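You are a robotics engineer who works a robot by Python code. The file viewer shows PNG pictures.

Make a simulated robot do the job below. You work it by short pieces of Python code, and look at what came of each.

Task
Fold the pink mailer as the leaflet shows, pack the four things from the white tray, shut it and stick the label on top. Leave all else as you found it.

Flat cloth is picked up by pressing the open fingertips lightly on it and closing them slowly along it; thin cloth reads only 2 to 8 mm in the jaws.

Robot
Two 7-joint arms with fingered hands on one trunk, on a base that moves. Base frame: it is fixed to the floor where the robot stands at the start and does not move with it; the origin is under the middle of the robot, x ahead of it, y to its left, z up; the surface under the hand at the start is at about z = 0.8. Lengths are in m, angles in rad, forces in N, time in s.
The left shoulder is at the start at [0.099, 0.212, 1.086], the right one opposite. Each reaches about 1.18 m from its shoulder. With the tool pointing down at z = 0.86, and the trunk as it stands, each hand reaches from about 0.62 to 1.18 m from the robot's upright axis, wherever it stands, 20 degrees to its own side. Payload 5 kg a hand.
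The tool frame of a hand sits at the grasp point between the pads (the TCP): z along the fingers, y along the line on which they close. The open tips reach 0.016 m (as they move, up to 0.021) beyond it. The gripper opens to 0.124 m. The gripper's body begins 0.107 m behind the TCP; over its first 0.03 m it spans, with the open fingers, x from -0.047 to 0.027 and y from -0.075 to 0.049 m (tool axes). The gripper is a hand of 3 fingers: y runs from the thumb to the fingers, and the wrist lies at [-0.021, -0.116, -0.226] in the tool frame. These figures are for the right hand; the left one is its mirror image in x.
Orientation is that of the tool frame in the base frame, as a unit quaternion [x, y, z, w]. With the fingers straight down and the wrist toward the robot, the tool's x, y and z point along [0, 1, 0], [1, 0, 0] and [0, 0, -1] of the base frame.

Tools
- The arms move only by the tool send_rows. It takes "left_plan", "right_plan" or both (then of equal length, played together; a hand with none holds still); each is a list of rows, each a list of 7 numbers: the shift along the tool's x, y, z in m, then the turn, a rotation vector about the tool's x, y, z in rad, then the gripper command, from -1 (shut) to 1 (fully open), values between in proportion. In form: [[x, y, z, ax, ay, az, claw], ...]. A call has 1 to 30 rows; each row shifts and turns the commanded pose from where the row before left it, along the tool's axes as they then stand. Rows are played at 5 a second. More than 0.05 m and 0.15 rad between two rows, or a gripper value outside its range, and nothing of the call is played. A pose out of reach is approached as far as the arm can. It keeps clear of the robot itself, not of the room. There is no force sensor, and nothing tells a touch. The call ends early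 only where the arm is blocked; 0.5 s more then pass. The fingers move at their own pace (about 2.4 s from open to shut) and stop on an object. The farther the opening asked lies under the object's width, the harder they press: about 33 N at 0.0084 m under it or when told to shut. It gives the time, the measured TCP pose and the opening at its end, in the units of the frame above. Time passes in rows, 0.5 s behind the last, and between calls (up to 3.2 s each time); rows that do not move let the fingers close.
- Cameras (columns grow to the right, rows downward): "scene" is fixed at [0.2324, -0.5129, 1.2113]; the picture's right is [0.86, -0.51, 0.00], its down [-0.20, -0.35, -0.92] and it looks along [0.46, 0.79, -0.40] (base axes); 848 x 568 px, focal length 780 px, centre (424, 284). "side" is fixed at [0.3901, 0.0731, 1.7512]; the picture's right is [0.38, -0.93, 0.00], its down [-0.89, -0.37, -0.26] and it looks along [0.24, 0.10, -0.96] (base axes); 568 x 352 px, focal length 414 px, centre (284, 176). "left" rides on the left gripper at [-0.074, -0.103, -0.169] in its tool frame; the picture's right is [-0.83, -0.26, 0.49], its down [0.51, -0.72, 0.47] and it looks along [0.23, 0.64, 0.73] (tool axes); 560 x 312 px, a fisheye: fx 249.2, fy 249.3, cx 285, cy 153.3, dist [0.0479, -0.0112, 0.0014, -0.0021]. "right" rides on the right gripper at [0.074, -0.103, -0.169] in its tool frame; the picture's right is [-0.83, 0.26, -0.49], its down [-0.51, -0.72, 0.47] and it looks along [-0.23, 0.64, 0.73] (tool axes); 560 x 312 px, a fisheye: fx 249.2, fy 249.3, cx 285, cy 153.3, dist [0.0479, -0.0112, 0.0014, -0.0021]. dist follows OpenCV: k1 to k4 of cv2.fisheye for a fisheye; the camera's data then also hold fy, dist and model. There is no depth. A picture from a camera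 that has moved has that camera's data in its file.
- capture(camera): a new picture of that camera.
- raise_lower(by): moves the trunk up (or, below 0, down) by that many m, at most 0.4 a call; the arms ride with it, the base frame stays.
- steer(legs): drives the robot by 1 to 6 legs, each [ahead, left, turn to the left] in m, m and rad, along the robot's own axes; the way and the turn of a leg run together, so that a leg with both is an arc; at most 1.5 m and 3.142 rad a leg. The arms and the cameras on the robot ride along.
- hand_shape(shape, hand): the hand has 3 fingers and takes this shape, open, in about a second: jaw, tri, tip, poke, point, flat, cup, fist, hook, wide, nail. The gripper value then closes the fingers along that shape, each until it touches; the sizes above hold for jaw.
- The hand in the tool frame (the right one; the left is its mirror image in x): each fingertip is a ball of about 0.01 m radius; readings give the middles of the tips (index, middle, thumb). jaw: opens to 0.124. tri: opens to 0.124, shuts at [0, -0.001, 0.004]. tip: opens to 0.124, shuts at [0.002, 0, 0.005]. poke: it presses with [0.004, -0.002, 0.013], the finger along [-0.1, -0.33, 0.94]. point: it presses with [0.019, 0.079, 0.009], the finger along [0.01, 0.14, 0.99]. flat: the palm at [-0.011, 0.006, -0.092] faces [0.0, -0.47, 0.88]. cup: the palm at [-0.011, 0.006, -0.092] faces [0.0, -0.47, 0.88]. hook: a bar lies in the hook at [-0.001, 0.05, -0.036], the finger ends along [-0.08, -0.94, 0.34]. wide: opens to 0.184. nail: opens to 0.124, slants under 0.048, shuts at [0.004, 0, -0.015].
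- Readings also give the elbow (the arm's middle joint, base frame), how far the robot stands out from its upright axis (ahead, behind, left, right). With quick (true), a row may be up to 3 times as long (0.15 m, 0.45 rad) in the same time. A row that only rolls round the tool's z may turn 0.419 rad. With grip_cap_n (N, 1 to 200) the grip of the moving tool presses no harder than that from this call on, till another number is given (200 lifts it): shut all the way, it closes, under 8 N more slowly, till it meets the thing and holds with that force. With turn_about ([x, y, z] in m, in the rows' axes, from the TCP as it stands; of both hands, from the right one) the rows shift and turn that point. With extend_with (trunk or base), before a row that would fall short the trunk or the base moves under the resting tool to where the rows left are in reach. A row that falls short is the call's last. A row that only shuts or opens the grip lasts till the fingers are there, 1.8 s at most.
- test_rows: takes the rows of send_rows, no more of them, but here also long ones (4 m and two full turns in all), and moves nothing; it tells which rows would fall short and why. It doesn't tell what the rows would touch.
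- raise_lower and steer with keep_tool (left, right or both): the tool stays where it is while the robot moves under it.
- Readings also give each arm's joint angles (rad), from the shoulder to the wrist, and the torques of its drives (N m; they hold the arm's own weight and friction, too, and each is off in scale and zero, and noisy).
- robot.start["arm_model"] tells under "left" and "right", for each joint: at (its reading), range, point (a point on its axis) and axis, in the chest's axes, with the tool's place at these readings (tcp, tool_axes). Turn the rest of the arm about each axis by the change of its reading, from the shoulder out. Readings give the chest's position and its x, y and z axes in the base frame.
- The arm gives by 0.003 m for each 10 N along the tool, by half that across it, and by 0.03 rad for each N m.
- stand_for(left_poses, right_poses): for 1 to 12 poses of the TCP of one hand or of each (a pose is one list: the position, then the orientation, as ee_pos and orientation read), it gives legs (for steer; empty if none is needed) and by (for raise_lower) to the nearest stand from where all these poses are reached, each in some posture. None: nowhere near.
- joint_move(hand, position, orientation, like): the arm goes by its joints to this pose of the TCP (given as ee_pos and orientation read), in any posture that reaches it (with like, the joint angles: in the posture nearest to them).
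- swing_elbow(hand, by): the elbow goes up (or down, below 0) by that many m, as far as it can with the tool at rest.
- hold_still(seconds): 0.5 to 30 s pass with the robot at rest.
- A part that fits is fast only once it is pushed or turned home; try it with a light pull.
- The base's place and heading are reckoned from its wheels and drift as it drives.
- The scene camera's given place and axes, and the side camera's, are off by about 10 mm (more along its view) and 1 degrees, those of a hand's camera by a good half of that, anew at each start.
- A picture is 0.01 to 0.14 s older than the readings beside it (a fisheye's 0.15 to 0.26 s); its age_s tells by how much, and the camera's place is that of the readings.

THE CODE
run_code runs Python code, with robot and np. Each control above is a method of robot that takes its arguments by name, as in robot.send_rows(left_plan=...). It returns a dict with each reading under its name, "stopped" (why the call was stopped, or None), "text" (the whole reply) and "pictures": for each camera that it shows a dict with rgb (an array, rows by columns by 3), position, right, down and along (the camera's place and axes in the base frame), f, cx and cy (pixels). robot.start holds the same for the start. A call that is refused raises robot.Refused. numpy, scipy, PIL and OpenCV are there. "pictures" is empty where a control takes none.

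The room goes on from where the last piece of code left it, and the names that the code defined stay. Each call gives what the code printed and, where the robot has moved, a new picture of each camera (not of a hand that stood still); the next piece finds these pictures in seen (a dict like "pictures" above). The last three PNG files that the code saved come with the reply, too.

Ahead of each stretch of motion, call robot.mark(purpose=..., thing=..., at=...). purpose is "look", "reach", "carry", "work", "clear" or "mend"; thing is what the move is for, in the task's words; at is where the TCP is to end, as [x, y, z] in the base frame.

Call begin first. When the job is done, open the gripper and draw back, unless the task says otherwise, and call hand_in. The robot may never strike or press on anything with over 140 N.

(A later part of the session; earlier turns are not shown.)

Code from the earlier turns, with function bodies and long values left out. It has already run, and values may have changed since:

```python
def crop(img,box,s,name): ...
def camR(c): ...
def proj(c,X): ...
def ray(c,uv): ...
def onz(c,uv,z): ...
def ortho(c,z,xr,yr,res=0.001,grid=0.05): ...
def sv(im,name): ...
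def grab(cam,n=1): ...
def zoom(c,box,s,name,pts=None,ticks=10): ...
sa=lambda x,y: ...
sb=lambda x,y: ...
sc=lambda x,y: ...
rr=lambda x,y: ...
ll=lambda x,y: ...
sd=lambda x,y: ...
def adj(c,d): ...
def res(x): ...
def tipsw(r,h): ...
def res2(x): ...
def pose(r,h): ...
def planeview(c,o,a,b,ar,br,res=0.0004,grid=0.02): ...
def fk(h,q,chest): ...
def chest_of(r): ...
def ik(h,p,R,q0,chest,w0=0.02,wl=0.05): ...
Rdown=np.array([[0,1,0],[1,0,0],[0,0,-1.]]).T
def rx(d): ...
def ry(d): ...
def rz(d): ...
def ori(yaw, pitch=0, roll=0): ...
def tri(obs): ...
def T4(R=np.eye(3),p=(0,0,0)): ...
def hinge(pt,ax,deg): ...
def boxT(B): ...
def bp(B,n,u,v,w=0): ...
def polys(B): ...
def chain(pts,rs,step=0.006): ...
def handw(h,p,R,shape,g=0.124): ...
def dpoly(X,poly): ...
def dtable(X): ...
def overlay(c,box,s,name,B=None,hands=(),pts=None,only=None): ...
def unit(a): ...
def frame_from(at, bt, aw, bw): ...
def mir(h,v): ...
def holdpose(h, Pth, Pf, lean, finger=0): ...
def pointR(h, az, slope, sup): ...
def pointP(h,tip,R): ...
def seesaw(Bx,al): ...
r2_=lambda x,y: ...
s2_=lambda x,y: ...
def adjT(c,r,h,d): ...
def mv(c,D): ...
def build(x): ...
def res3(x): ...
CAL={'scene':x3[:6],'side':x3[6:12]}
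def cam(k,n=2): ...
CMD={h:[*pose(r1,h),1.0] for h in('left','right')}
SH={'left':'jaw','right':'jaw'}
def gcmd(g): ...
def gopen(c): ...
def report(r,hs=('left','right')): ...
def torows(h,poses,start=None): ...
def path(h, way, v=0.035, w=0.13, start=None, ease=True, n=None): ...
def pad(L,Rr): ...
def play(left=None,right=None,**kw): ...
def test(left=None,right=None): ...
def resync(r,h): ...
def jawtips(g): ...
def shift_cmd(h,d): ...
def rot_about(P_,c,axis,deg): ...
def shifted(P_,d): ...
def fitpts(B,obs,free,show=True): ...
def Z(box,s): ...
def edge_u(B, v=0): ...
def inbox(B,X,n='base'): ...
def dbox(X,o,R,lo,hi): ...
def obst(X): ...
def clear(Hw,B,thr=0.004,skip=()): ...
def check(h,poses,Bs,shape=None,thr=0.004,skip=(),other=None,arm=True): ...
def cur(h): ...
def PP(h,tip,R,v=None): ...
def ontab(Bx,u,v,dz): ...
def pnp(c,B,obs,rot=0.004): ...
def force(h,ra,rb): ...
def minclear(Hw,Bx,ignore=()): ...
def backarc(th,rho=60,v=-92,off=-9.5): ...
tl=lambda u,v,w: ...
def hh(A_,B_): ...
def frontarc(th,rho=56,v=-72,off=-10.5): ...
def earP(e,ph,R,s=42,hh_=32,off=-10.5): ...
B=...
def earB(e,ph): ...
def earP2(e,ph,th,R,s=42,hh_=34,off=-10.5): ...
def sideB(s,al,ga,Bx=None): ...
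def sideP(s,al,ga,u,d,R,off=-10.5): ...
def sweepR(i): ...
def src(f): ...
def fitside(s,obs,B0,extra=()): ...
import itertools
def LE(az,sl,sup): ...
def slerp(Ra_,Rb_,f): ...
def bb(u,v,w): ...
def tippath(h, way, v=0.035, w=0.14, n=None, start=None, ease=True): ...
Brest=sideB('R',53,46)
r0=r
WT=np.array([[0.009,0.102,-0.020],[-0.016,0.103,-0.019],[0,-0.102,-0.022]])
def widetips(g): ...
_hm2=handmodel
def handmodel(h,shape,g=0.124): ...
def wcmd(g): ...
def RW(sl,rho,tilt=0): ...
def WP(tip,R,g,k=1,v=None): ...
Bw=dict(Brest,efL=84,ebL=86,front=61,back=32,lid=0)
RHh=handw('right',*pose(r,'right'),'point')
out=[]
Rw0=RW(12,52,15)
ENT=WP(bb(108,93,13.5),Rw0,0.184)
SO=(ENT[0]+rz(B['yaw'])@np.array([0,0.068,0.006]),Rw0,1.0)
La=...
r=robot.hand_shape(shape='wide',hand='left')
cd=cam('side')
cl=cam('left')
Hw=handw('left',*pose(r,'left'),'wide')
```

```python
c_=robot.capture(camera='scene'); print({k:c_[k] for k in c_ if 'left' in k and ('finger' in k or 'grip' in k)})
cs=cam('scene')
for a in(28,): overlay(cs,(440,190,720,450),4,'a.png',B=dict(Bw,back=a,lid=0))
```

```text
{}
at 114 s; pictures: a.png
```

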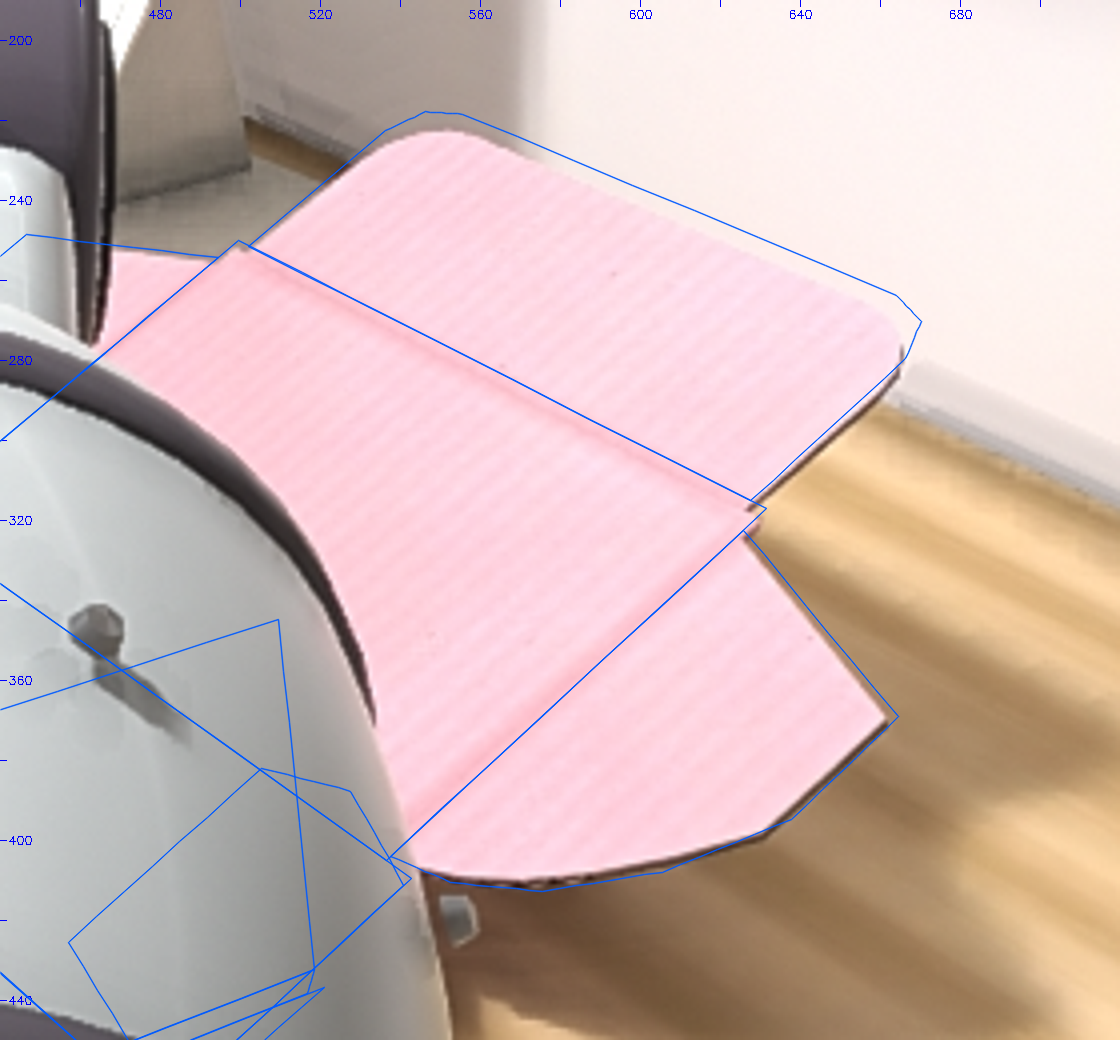

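```python
t_=robot.test_rows(left_plan=[[0,0,0,0,0,0,1]]); print(t_['text'][:400]); print([k for k in t_])
import re
m=re.search(r'left fingertips[^\[]*(\[\[.*?\]\])',t_['text']); T_=np.array(eval(m.group(1))); p_,R_=pose(r,'left'); print((T_-p_)@R_)
```

```text
every row is in reach
left fingertips at the last pose, as now bent (base frame): [[0.586, 0.188, 0.837], [0.566, 0.191, 0.823], [0.465, 0.235, 0.994]]
['stopped', 'text', 'every row is in reach', 'left fingertips at the last pose, as now bent (base frame)', 'pictures']
[[-0.0078  0.0997 -0.0193]
 [ 0.0167  0.0988 -0.0176]
 [-0.0004 -0.1039 -0.0174]]
at 114 s; pictures: scene, side
```

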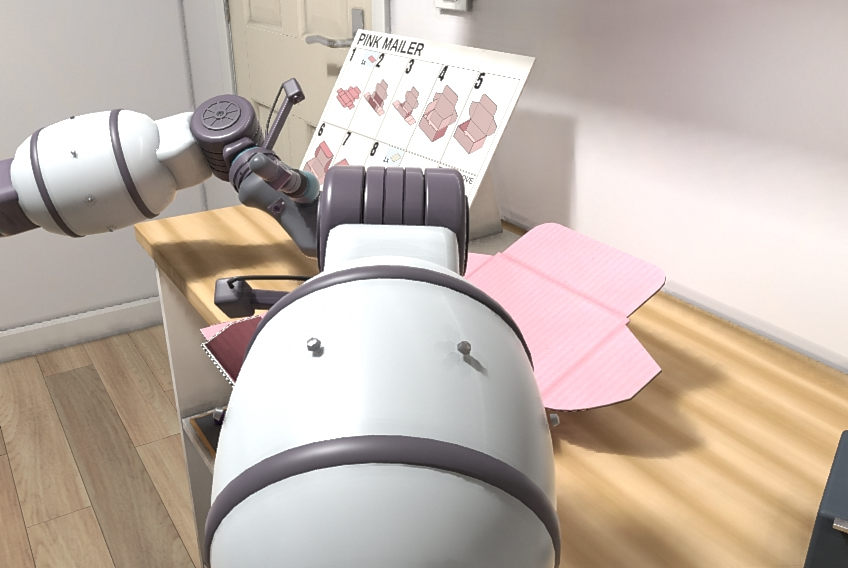

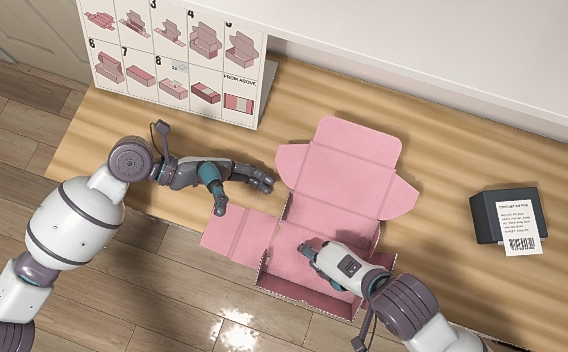

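```python
WT=np.array([[0.0085,0.1005,-0.019],[-0.0165,0.100,-0.018],[0,-0.1035,-0.0175]])
def wpath(keys,ns):
    out=[]
    for a,b,n in zip(keys[:-1],keys[1:],ns):
        for f in np.arange(1,n+1)/n:
            x=np.array(a)+(np.array(b)-np.array(a))*f; out.append(WP(bb(*x[:3]),RW(*x[3:6]),x[6]))
    return out
keys=[(108,161,19.5,12,52,15,0.184),(114,125,14,10,60,16,0.184),(114,93,13.5,10,60,16,0.184),(98,92,19,14,42,14,0.184),(89,92,27,18,20,11,0.184),(85,92,32,20,4,4,0.184),(86,92,33,20,0,0,0.184)]
La=wpath(keys,[2,2,3,3,3,1])
def wallang(Hw):
    for th in np.arange(28,95,1.0):
        c=clear(Hw,dict(Bw,back=th),0.0); c={k:v for k,v in c.items() if k.split('/')[1] in('back','lid','flL')}
        if not c: return th,last
        last=list(c)[0]
    return None,None
for P_ in La:
    Hw=handw('left',P_[0],P_[1],'wide',gopen(P_[2]))
    try: th,k=wallang(Hw)
    except Exception: th,k=28,''
    print(th,k,np.round(inbox(B,Hw['thumb'][-1,:3])),{a:b for a,b in clear(Hw,dict(Bw,back=th or 90),0.008).items() if a.split('/')[1] not in('back',)})
check('left',La,None,other=RHh)
print(np.linalg.norm(np.array(torows('left',La))[:,:3],axis=1).max(),np.linalg.norm(np.array(torows('left',La))[:,3:6],axis=1).max())
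```

```text
28  [ 23. 193. 194.] {'index/flL': 3.9, 'middle/table': 3.2}
28  [ 39. 177. 196.] {'index/flL': 1.4, 'middle/table': -0.2}
28  [ 39. 161. 196.] {'index/lid': 3.8, 'index/ebL': 2.6, 'index/flL': 1.0, 'middle/table': -0.4, 'middle/ebL': 1.7}
34.0 index/flL [ 39. 145. 196.] {'index/flL': 0.1, 'middle/table': -0.7}
39.0 index/flL [ 15. 142. 190.] {'index/flL': 0.5, 'middle/table': 2.1}
44.0 index/flL [ -8. 139. 182.] {'index/flL': 0.6, 'middle/table': 4.9}
48.0 index/flL [-30. 135. 172.] {'index/lid': 6.9, 'index/ebL': 5.9, 'index/flL': 0.2, 'middle/table': 7.8, 'middle/ebL': 6.6}
55.0 index/flL [-52. 131. 157.] {'index/ebL': 5.6, 'index/flL': 0.2, 'middle/ebL': 7.1}
63.0 index/flL [-72. 127. 140.] {'index/ebL': 6.2, 'index/flL': 0.3}
73.0 index/flL [-89. 123. 121.] {'index/flL': 0.3}
28  [-101.  115.  104.] {'index/ebL': -9.9, 'middle/ebL': -11.3}
28  [-110.  107.   86.] {'index/ebL': -10.4, 'middle/ebL': -11.4}
28  [-116.   99.   66.] {'index/ebL': -11.2, 'middle/ebL': -11.5, 'thumb/front': 1.7, 'thumb/efL': 3.3}
28  [-118.   86.   48.] {'index/ebL': -11.6, 'middle/ebL': -11.5, 'thumb/front': -3.6, 'thumb/efL': -3.6}
left 14 {'middle/table': (-0.7, 3)}
   q range [ 1.09  0.77 -0.73  1.44  1.28 -1.26  1.01] [ 1.52  0.95 -0.59  2.04  2.12 -0.5   1.44]
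0.0206292680664024 0.13622692410149428
at 114 s; pictures: none, as the robot has not moved
```

```python
keys=[(108,161,19.5,12,52,15,0.184),(114,125,15,10,60,16,0.184),(114,94,14.5,10,60,16,0.184),(99,94,17,11,42,14,0.184),(91,94,23,13,20,11,0.184),(87,93,28,15,4,4,0.184),(87,92,29,15,0,1,0.184)]
La=wpath(keys,[2,2,3,3,3,1])
Lc=wpath([keys[-1],(73.5,86,30,15,0,0,0.127)],[6])
def wallang(Hw,wall='back',names=('back','lid','flL')):
    for th in np.arange(96,26,-1.0):
        c=clear(Hw,dict(Bw,**{wall:th}),0.0); c={k:v for k,v in c.items() if k.split('/')[1] in names}
        if c: return th+1,list(c)[0]
    return 0,None
for P_ in La[6:]+Lc:
    Hw=handw('left',P_[0],P_[1],'wide',gopen(P_[2]))
    th,k=wallang(Hw); tf,kf=wallang({'thumb':Hw['thumb']},'front',('front','efL'))
    print(th,k,tf,kf,np.round(inbox(B,Hw['thumb'][-1,:3])),np.round(inbox(B,Hw['index'][-1,:3])),{a:b for a,b in clear(Hw,dict(Bw,back=th,front=max(61,tf)),0.006).items() if a.split('/')[1] not in('back','front')})
check('left',La+Lc,None,other=RHh,thr=0.01)
```

```text
43.0 index/back 0 None [-31. 139. 168.] [116.  90.  35.] {'index/lid': 3.7, 'index/ebL': 3.8, 'index/flL': 2.5, 'middle/table': 5.2, 'middle/ebL': 4.7}
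49.0 index/back 0 None [-52. 135. 153.] [111.  90.  39.] {'index/lid': 5.1, 'index/ebL': 3.4, 'index/flL': 3.1, 'middle/ebL': 5.2}
55.0 index/back 0 None [-72. 131. 135.] [106.  90.  43.] {'index/ebL': 2.7, 'index/flL': 3.5, 'middle/ebL': 5.5}
61.0 index/back 0 None [-88. 128. 115.] [100.  89.  46.] {'index/ebL': 2.0, 'index/flL': 3.7, 'middle/ebL': 5.6}
65.0 index/back 0 None [-99. 119.  98.] [96. 89. 48.] {'index/ebL': 0.7, 'index/flL': 2.9, 'middle/ebL': 5.8}
70.0 index/back 0 None [-108.  111.   80.] [93. 88. 50.] {'index/ebL': 0.3, 'index/flL': 2.6}
76.0 index/back 60.0 thumb/front [-114.  102.   62.] [89. 87. 52.] {'index/ebL': 0.5, 'index/flL': 2.9, 'thumb/efL': 1.7}
80.0 index/back 61.0 thumb/front [-116.   91.   46.] [88. 86. 53.] {'index/ebL': 0.3, 'index/flL': 3.3, 'thumb/efL': 0.7}
82.0 index/back 67.0 thumb/front [-109.   90.   46.] [85. 85. 54.] {'index/ebL': 0.5, 'index/flL': 3.7, 'thumb/efL': 0.5}
84.0 index/back 74.0 thumb/front [-102.   89.   46.] [83. 84. 54.] {'index/ebL': 0.6, 'index/flL': 3.9, 'middle/ebL': 5.7, 'thumb/efL': 0.7}
86.0 index/back 81.0 thumb/front [-95.  88.  46.] [80. 83. 54.] {'index/ebL': 0.6, 'index/flL': 4.2, 'middle/ebL': 4.7, 'thumb/efL': 0.3}
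88.0 index/back 89.0 thumb/front [-88.  87.  46.] [78. 82. 54.] {'index/ebL': 0.4, 'index/flL': 4.3, 'middle/ebL': 3.6, 'thumb/efL': 0.5}
90.0 index/back 97.0 thumb/front [-81.  86.  46.] [75. 81. 54.] {'index/ebL': 0.3, 'index/flL': 4.3, 'middle/ebL': 2.6, 'thumb/efL': 0.6}
92.0 index/back 97.0 thumb/front [-74.  84.  46.] [73. 80. 54.] {'index/ebL': 0.1, 'index/flL': 4.3, 'middle/ebL': 1.5, 'thumb/efL': -5.7}
left 20 {'middle/table': (0.3, 3)}
   q range [ 1.05  0.78 -0.73  1.44  1.45 -1.26  0.92] [ 1.52  0.93 -0.56  2.    2.12 -0.44  1.44]
at 114 s; pictures: none, as the robot has not moved
```

```python
keys[-2]=(87,94,28,15,4,5,0.184); keys[-1]=(87,93,29,15,0,2.5,0.184)
La=wpath(keys,[2,2,3,3,3,1])
robot.mark(purpose='work',thing='back wall of the pink mailer (raise it)',at=La[-1][0].tolist())
r=play(left=La); print(r['left_fingertips']); print(np.round(inbox(B,tipsw(r,'left')),1))
cd=cam('side'); cr=cam('right'); cl=cam('left')
Hw=handw('left',*pose(r,'left'),'wide'); Bx=dict(Bw,back=79)
overlay(cd,(190,170,390,330),5,'b.png',B=Bx,hands=[{k:Hw[k] for k in('index','middle','thumb')}])
overlay(cr,(140,0,480,312),3,'a.png',B=Bx)
```

```text
left p [0.4503 0.1056 0.8443] err mm [1.2 3.6 1.3] deg [-0.3  0.1 -0.3] w 0.1832 q [ 1.09  0.95 -0.63  1.98  1.59 -0.42  0.86] tq [22.09, 15.57, 16.38, 10.27, 0.01, 1.02, -0.58]
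t 117.3 stopped None chest [-0.1935, 0.0001, 1.0986]
[[-0.0084, 0.1018, -0.0192], [0.0155, 0.1017, -0.0181], [-0.0013, -0.1045, -0.0203]]
[[  90.3   90.7   54.3]
 [  90.1   95.8   30.9]
 [-115.7  103.3   50.5]]
at 117 s; pictures: scene, left, side, b.png, a.png
```

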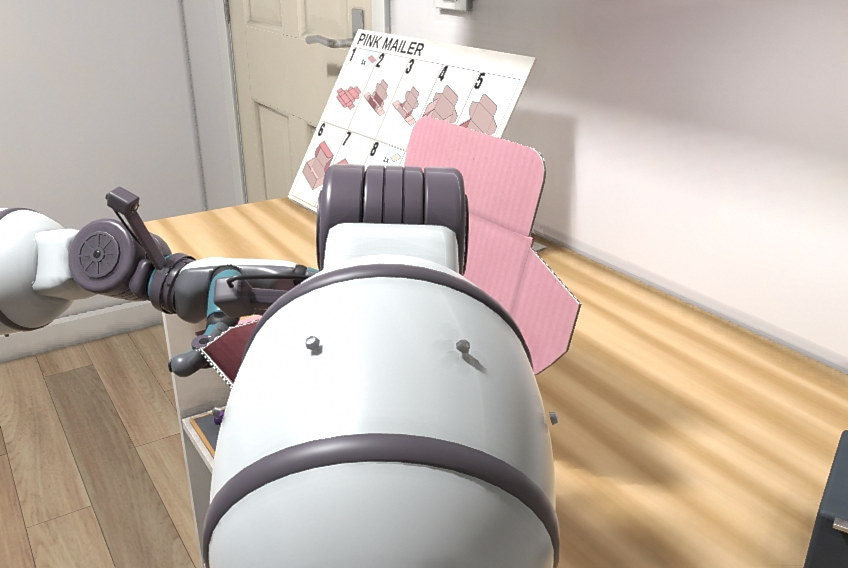

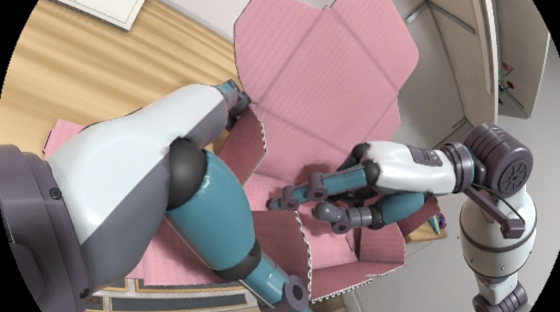

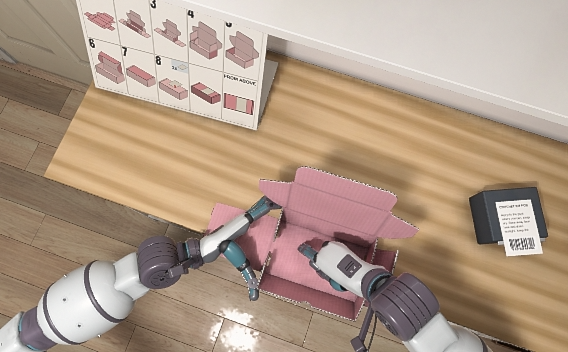

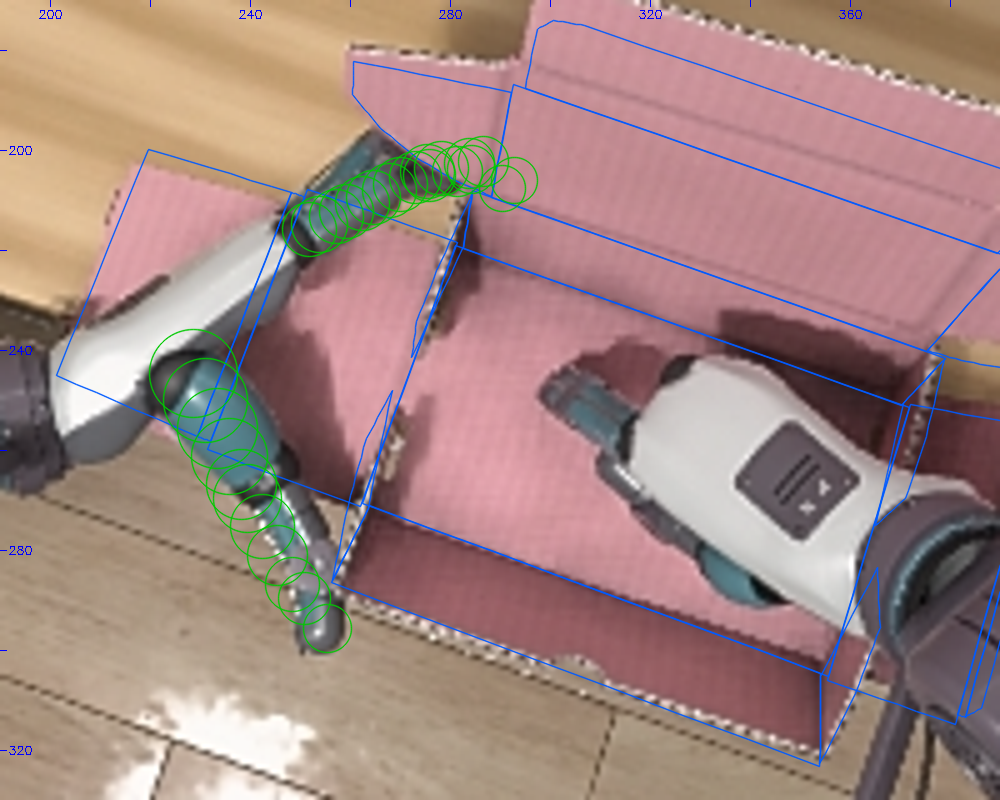

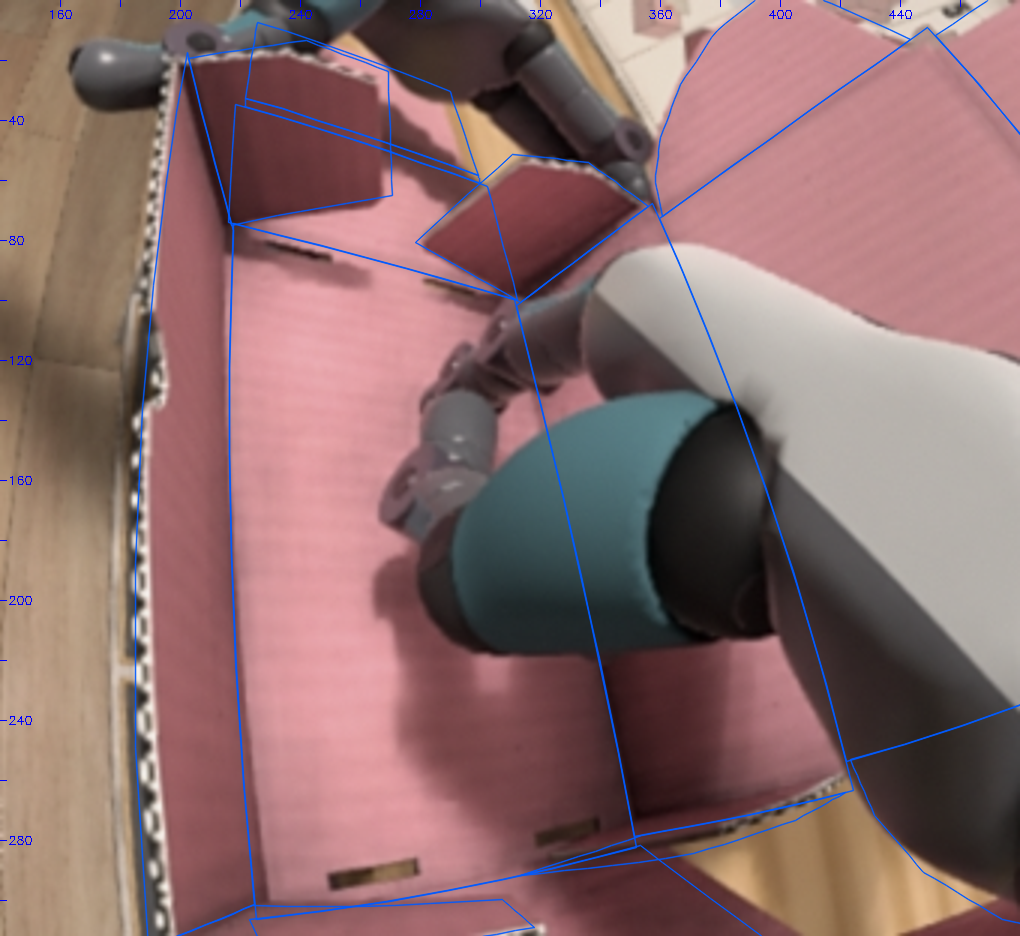

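```python
r0_=robot.start
for k,nm in(('scene','a.png'),):
    c=adj(dict(r0_['pictures'][k]),CAL[k])
    Hs=[handw(h,*pose(r0_,h),'jaw') for h in('left','right')]
    for h in('left','right'): print(h,proj(c,tipsw(r0_,h)).round())
    uv=proj(c,tipsw(r0_,'right')).mean(0); 
    overlay(c,(int(uv[0])-190,max(0,int(uv[1])-260),min(848,int(uv[0])+150),int(uv[1])+50),3,nm,hands=[{q:Hs[1][q] for q in('index','thumb')}])
zoom(cd,(205,185,305,305),8,'b.png')
print(force('left',r0,r))
```

```text
left [[392. 147.]
 [384. 144.]
 [276. 159.]]
right [[813. 309.]
 [845. 324.]
 [681. 361.]]
[0.6 2.8 1.9]
at 117 s; pictures: a.png, b.png
```

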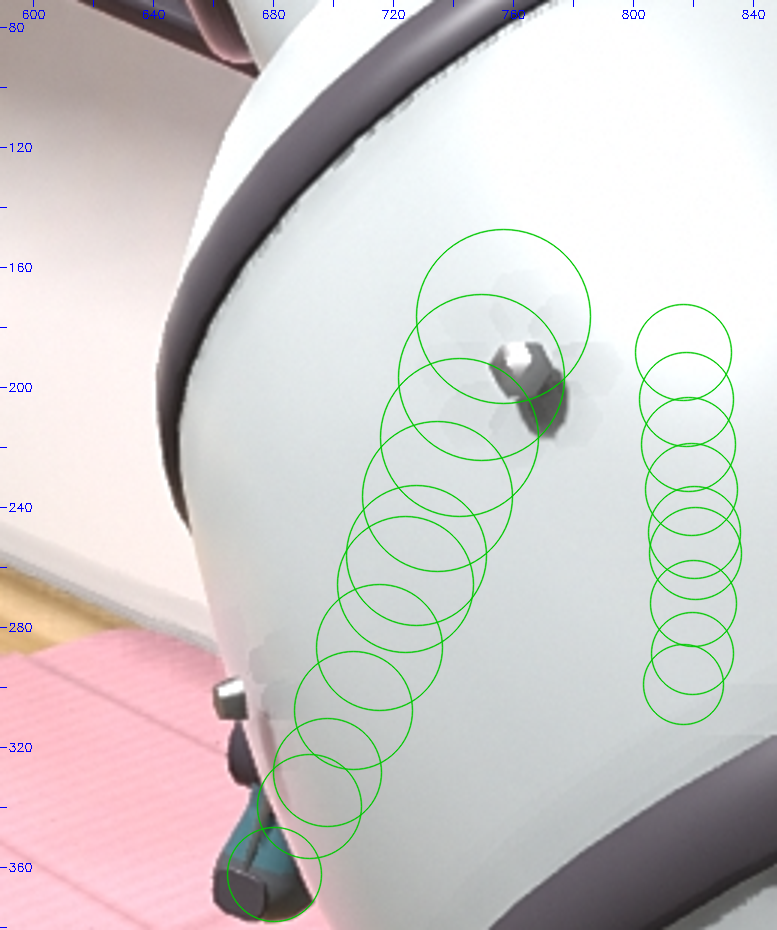

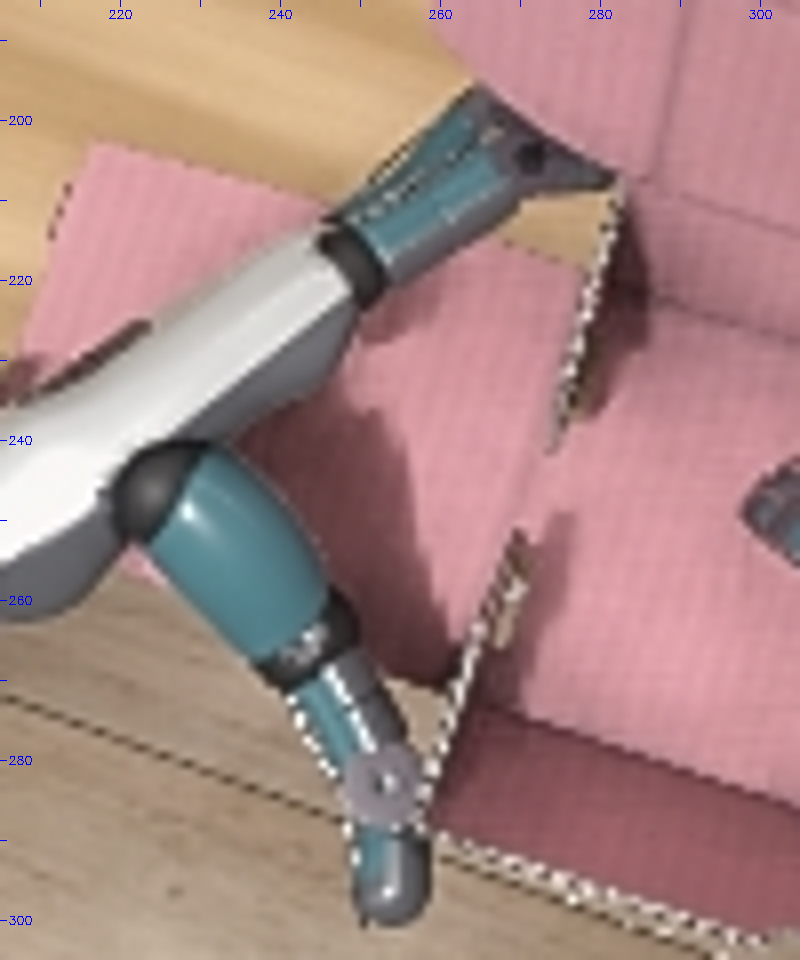

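```python
overlay(c,(230,0,430,180),5,'a.png')
overlay(c,(230,0,430,180),5,'b.png',hands=[{q:Hs[0][q] for q in('index','thumb')}])
```

```text
at 117 s; pictures: a.png, b.png
```

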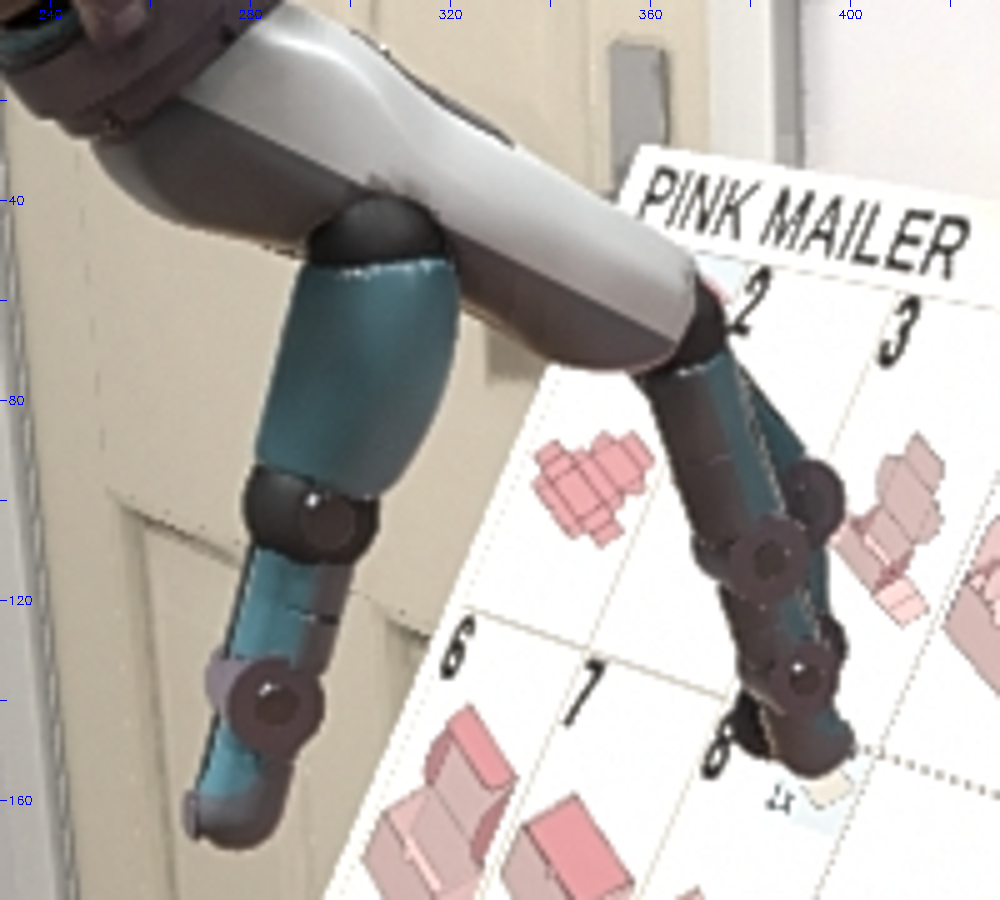

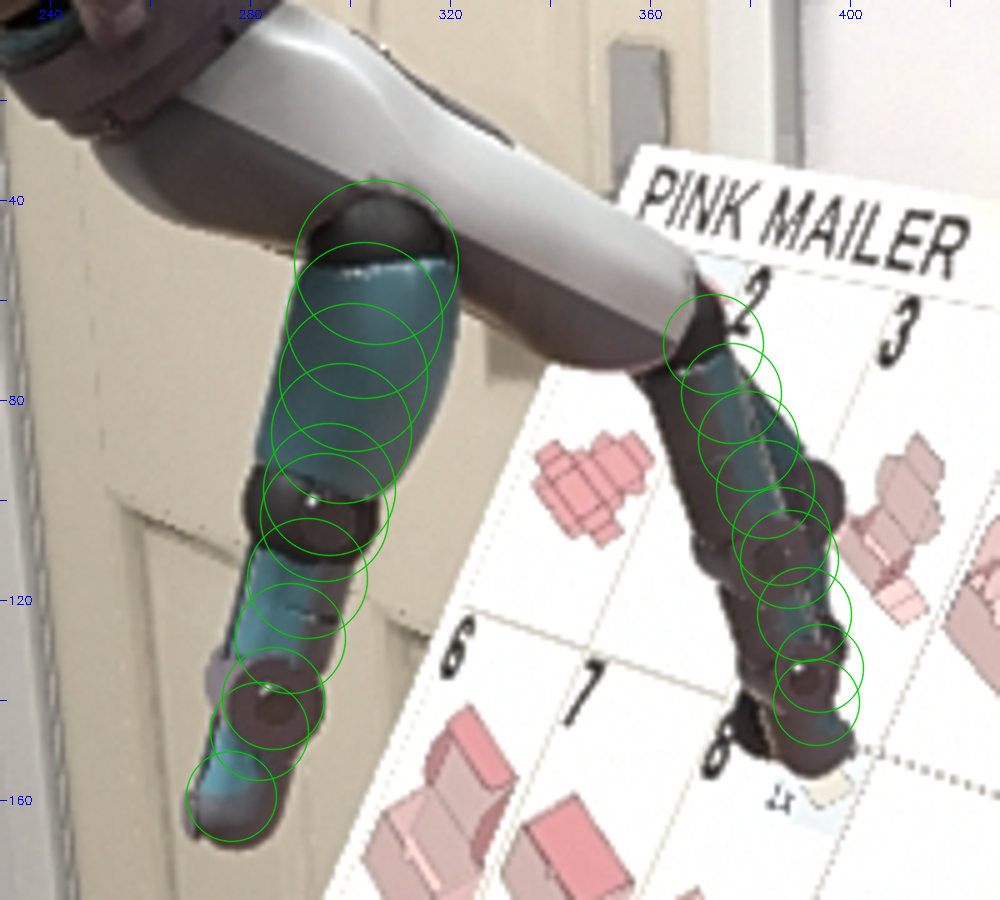

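```python
zr=Z((140,0),3); zb=Z((190,170),5); z8=Z((205,185),8)
Bf=fitpts(dict(Bw,back=77),[(cr,'base',(-32.3,102),zr(297,251)),(cr,'base',(-32.3,-102),zr(374,873)),(cr,'base',(32.3,-102),zr(567,833)),
 (cd,'inL',(55.5,258.5),z8(92,142)),(cd,'front',(-134.5,105),z8(427,822)),(cd,'front',(-134.5,-105),zb(822,756)),(cd,'back',(134.7,105),z8(622,182)),(cd,'back',(134.7,-105),zb(937,358)),(cd,'base',(-61.3,-105),zb(822,675))],['x','y','yaw','front','back'])
overlay(cd,(190,170,410,330),5,'b.png',B=Bf)
overlay(cr,(140,0,480,312),3,'a.png',B=Bf)
print(np.round(inbox(Bf,tipsw(r,'left')),1),inbox(Bf,tipsw(r,'right')[0]))
```

```text
{'x': 0.4646, 'y': 0.0286, 'yaw': 3.8, 'front': 63.0, 'back': 79.1} res [0.6 1.1 0.2 0.5 2.1 0.8 1.6 1.6 1.4]
[[  93.7   86.4   54.3]
 [  93.7   91.4   30.9]
 [-111.9  105.    50.5]] [14.9751 38.0193 10.2637]
at 117 s; pictures: b.png, a.png
```

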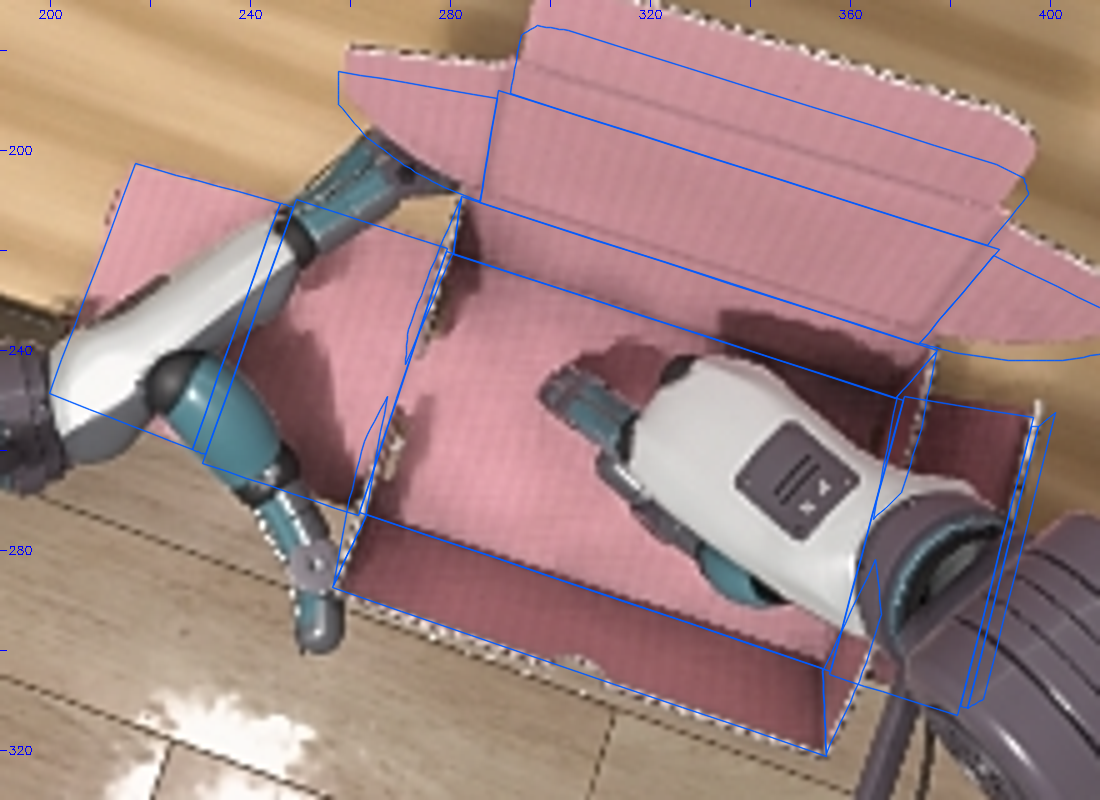

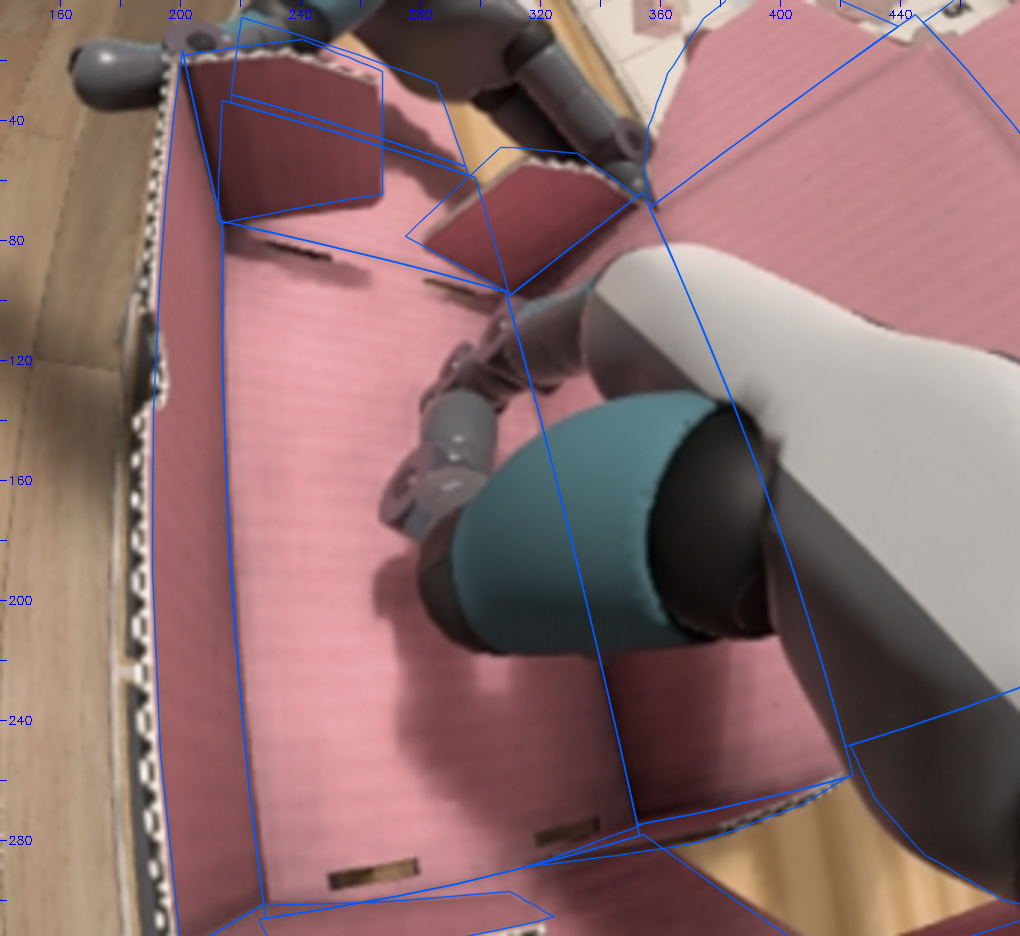

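```python
B.update(x=Bf['x'],y=Bf['y']-0.001,yaw=Bf['yaw'],efL=86,ebL=88,lid=0)
m0=inbox(B,CMD['left'][0]+CMD['left'][1]@(widetips(0.184)[1]*[-1,1,1])); print(m0)
Lc=wpath([(*m0,15,0,2.5+B['yaw']-2.1,0.184),(76,93.5,30,15,0,1.8,0.134)],[7])
for P_ in Lc: print(np.round(inbox(B,P_[0]+(widetips((P_[2]+1)/2*0.184)*[-1,1,1])@P_[1].T),1).tolist())
robot.mark(purpose='work',thing='front and back walls of the pink mailer (hold them upright)',at=Lc[-1][0].tolist())
r=play(left=Lc); print(r['left_fingertips']); print(np.round(inbox(B,tipsw(r,'left')),1))
cd=cam('side'); cr=cam('right'); cl=cam('left')
Bx=dict(B,back=90,front=90,outR=55,topR=23,inR=23)
overlay(cd,(200,180,410,330),5,'b.png',B=Bx)
overlay(cr,(140,0,480,312),3,'a.png',B=Bx)
```

```text
[90.5727 89.7651 29.    ]
[[88.9, 84.7, 53.5], [88.5, 90.3, 29.1], [-107.5, 98.8, 48.4]]
[[86.7, 85.3, 53.7], [86.4, 90.8, 29.3], [-102.7, 98.3, 48.2]]
[[84.5, 85.8, 53.8], [84.3, 91.4, 29.4], [-97.8, 97.8, 48.0]]
[[82.3, 86.3, 53.9], [82.2, 91.9, 29.6], [-92.9, 97.4, 47.9]]
[[80.1, 86.8, 54.1], [80.2, 92.4, 29.7], [-88.0, 97.0, 47.7]]
[[77.9, 87.3, 54.2], [78.1, 93.0, 29.9], [-83.1, 96.7, 47.6]]
[[75.7, 87.8, 54.4], [76.0, 93.5, 30.0], [-78.2, 96.4, 47.4]]
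left p [0.4592 0.1217 0.8469] err mm [ 1.3  0.5 -1.4] deg [-0.1 -0.2  0.1] w 0.1723 q [ 1.09  0.97 -0.62  1.98  1.55 -0.39  0.92] tq [24.05, 21.4, 20.91, 9.6, 0.06, 1.96, -0.27]
t 119.2 stopped None chest [-0.1933, 0.0005, 1.0982]
[[-0.0082, 0.0902, -0.0101], [0.0157, 0.0932, -0.0123], [-0.0013, -0.0914, -0.0114]]
[[ 91.2  99.4  55.4]
 [ 94.3 107.6  32.9]
 [-90.3 107.5  49.9]]
at 120 s; pictures: scene, right, left, side, b.png, a.png
```

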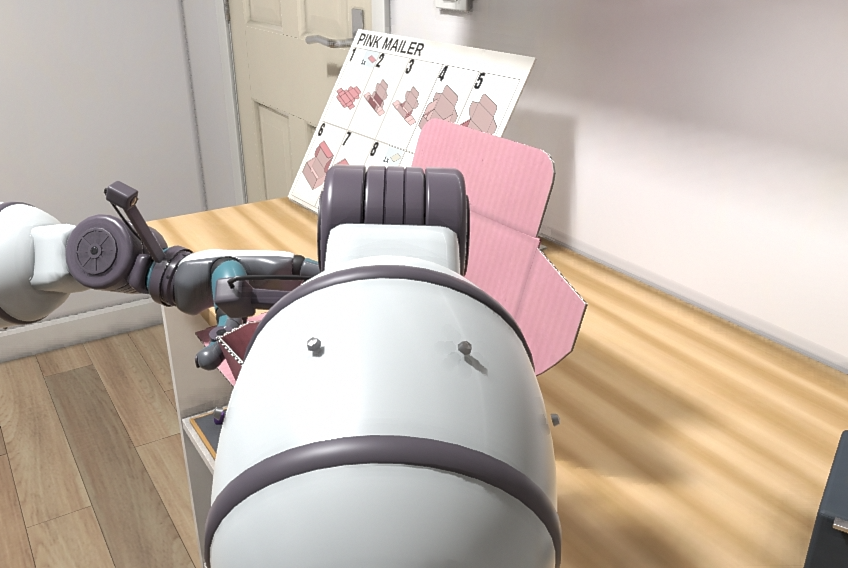

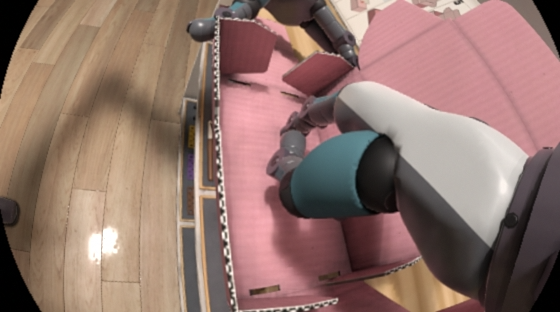

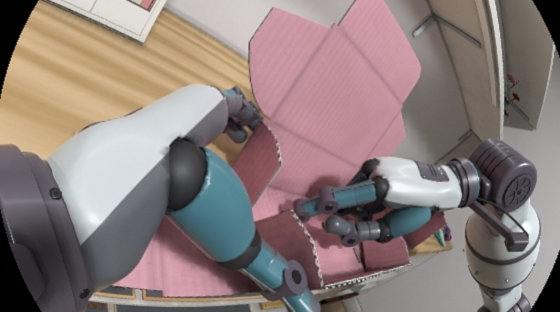

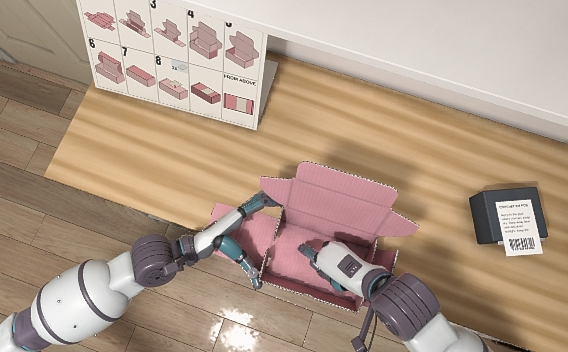

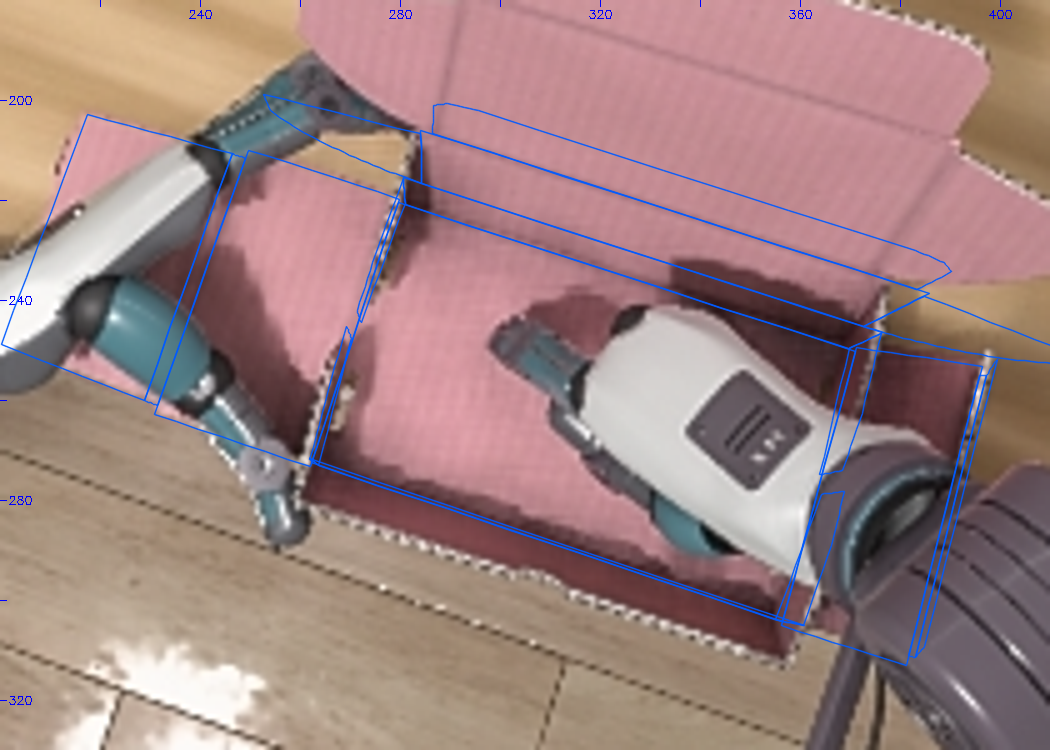

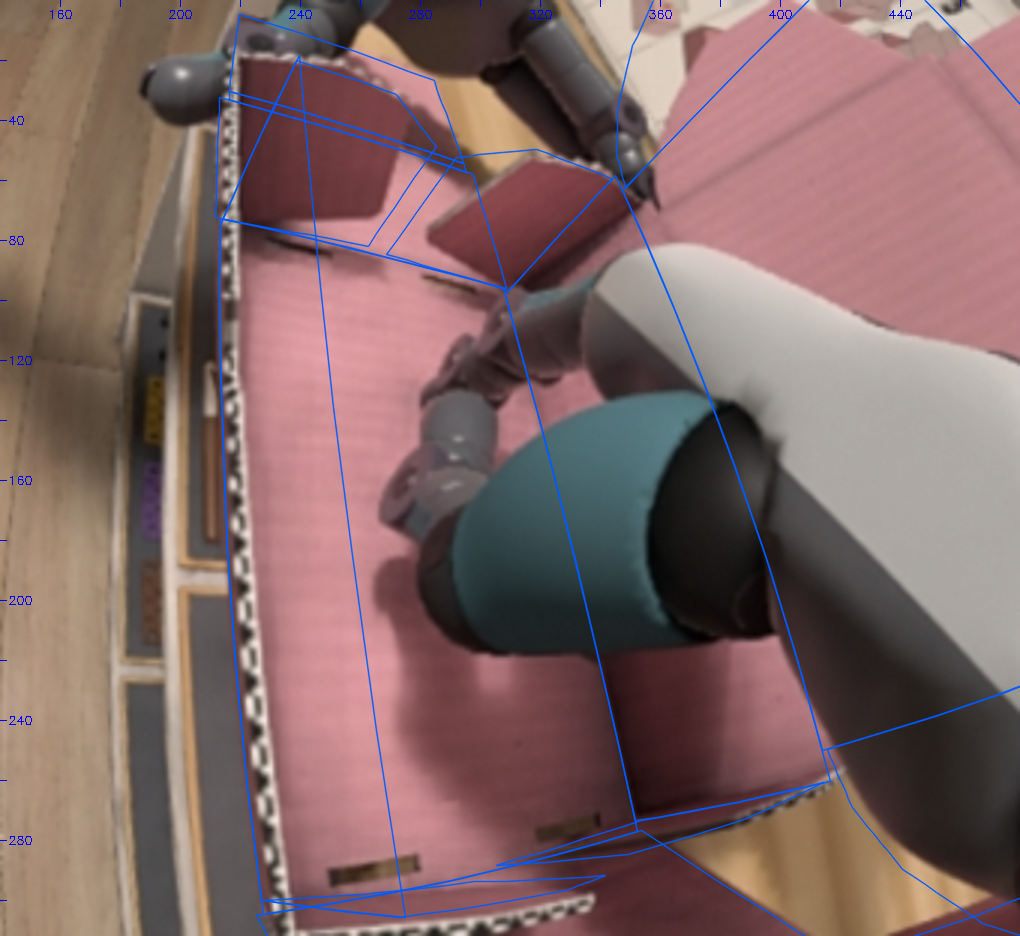

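```python
def readtips(h):
    g=CMD[h][2]; t_=robot.test_rows(**{h+'_plan':[[0,0,0,0,0,0,g]]}); return np.array(t_[h+' fingertips at the last pose, as now bent (base frame)'])
T_=readtips('left'); p_,R_=pose(r,'left'); print((T_-CMD['left'][0])@CMD['left'][1]); print(inbox(B,T_)); print(r['text'][:700]); print(CMD['left'][2])
```

```text
[[-0.0071  0.0904 -0.0098]
 [ 0.0172  0.0918 -0.0115]
 [ 0.0007 -0.0886 -0.0101]]
[[ 90.0719  98.7032  55.4   ]
 [ 91.5963 106.6201  32.4   ]
 [-88.8032 106.4951  49.4   ]]
time: 119.2
left_ee_pos: [0.4592, 0.1217, 0.8469]
left_orientation: [0.549, 0.572, -0.424, 0.438]
left_grip_width: 0.1723
left_shape: wide
left_fingertips: [[-0.0082, 0.0902, -0.0101], [0.0157, 0.0932, -0.0123], [-0.0013, -0.0914, -0.0114]]
left_joint angles: [1.089, 0.972, -0.618, 1.979, 1.546, -0.394, 0.916]
left_joint torques: [24.05, 21.4, 20.91, 9.6, 0.06, 1.96, -0.27]
left_elbow: [-0.0245, 0.5932, 0.8405]
right_ee_pos: [0.4604, -0.0109, 0.813]
right_orientation: [0.216, 0.976, -0.009, 0.001]
right_grip_width: 0.1188
right_shape: point
right_fingertips: [[0.0186, 0.078, 0.0006], [-0.0141, -0.0087, -0.0695], [0.0234, 0.0373, -0.032]]
right_joint angles: [1.756, 0.651, -1.086, 1.834, 1.31
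0.4565217391304348
at 120 s; pictures: scene, side
```

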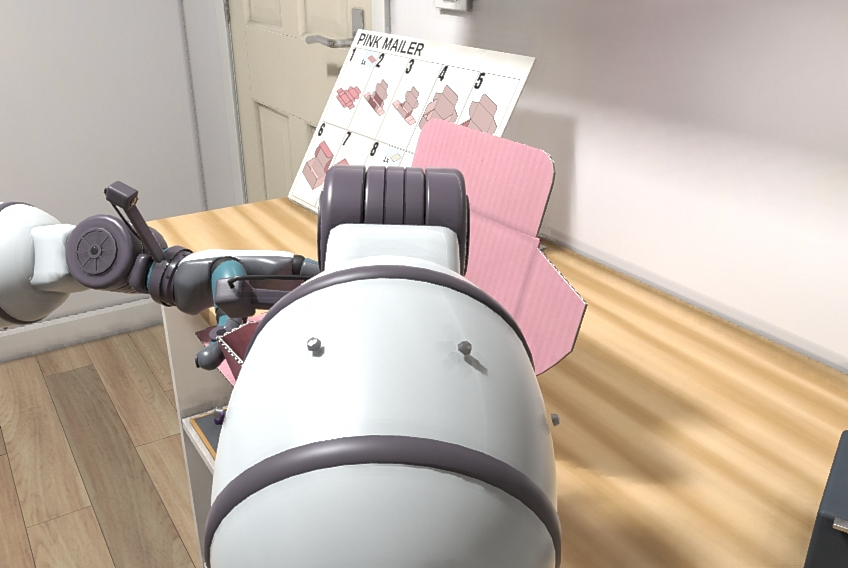

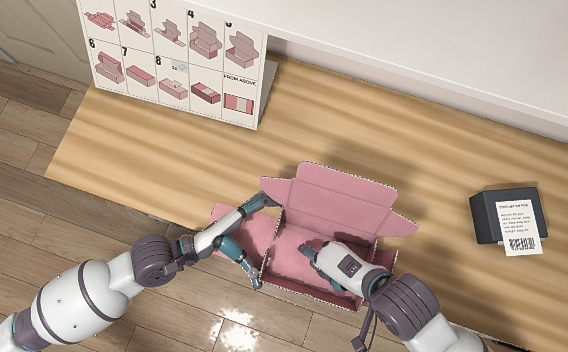

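```python
r=play(left=[(CMD['left'][0],CMD['left'][1],0.22)]); print(r['left_fingertips']); print(np.round(inbox(B,tipsw(r,'left')),1))
cd=cam('side')
overlay(cd,(200,180,410,330),5,'b.png',B=Bx)
```

```text
left p [0.459  0.1216 0.8472] err mm [ 1.1  0.4 -1.1] deg [-0.2 -0.2  0.3] w 0.1613 q [ 1.09  0.97 -0.62  1.98  1.53 -0.39  0.93] tq [22.94, 20.58, 19.5, 9.61, 0.09, 1.63, -0.3]
t 120.4 stopped None chest [-0.1934, 0.0003, 1.0982]
[[-0.0067, 0.0856, -0.0076], [0.0147, 0.0872, -0.0085], [-0.0015, -0.0822, -0.0044]]
[[ 86.3  97.7  53.6]
 [ 88.  104.   33.1]
 [-81.5 100.1  48.6]]
at 121 s; pictures: scene, left, side, b.png
```

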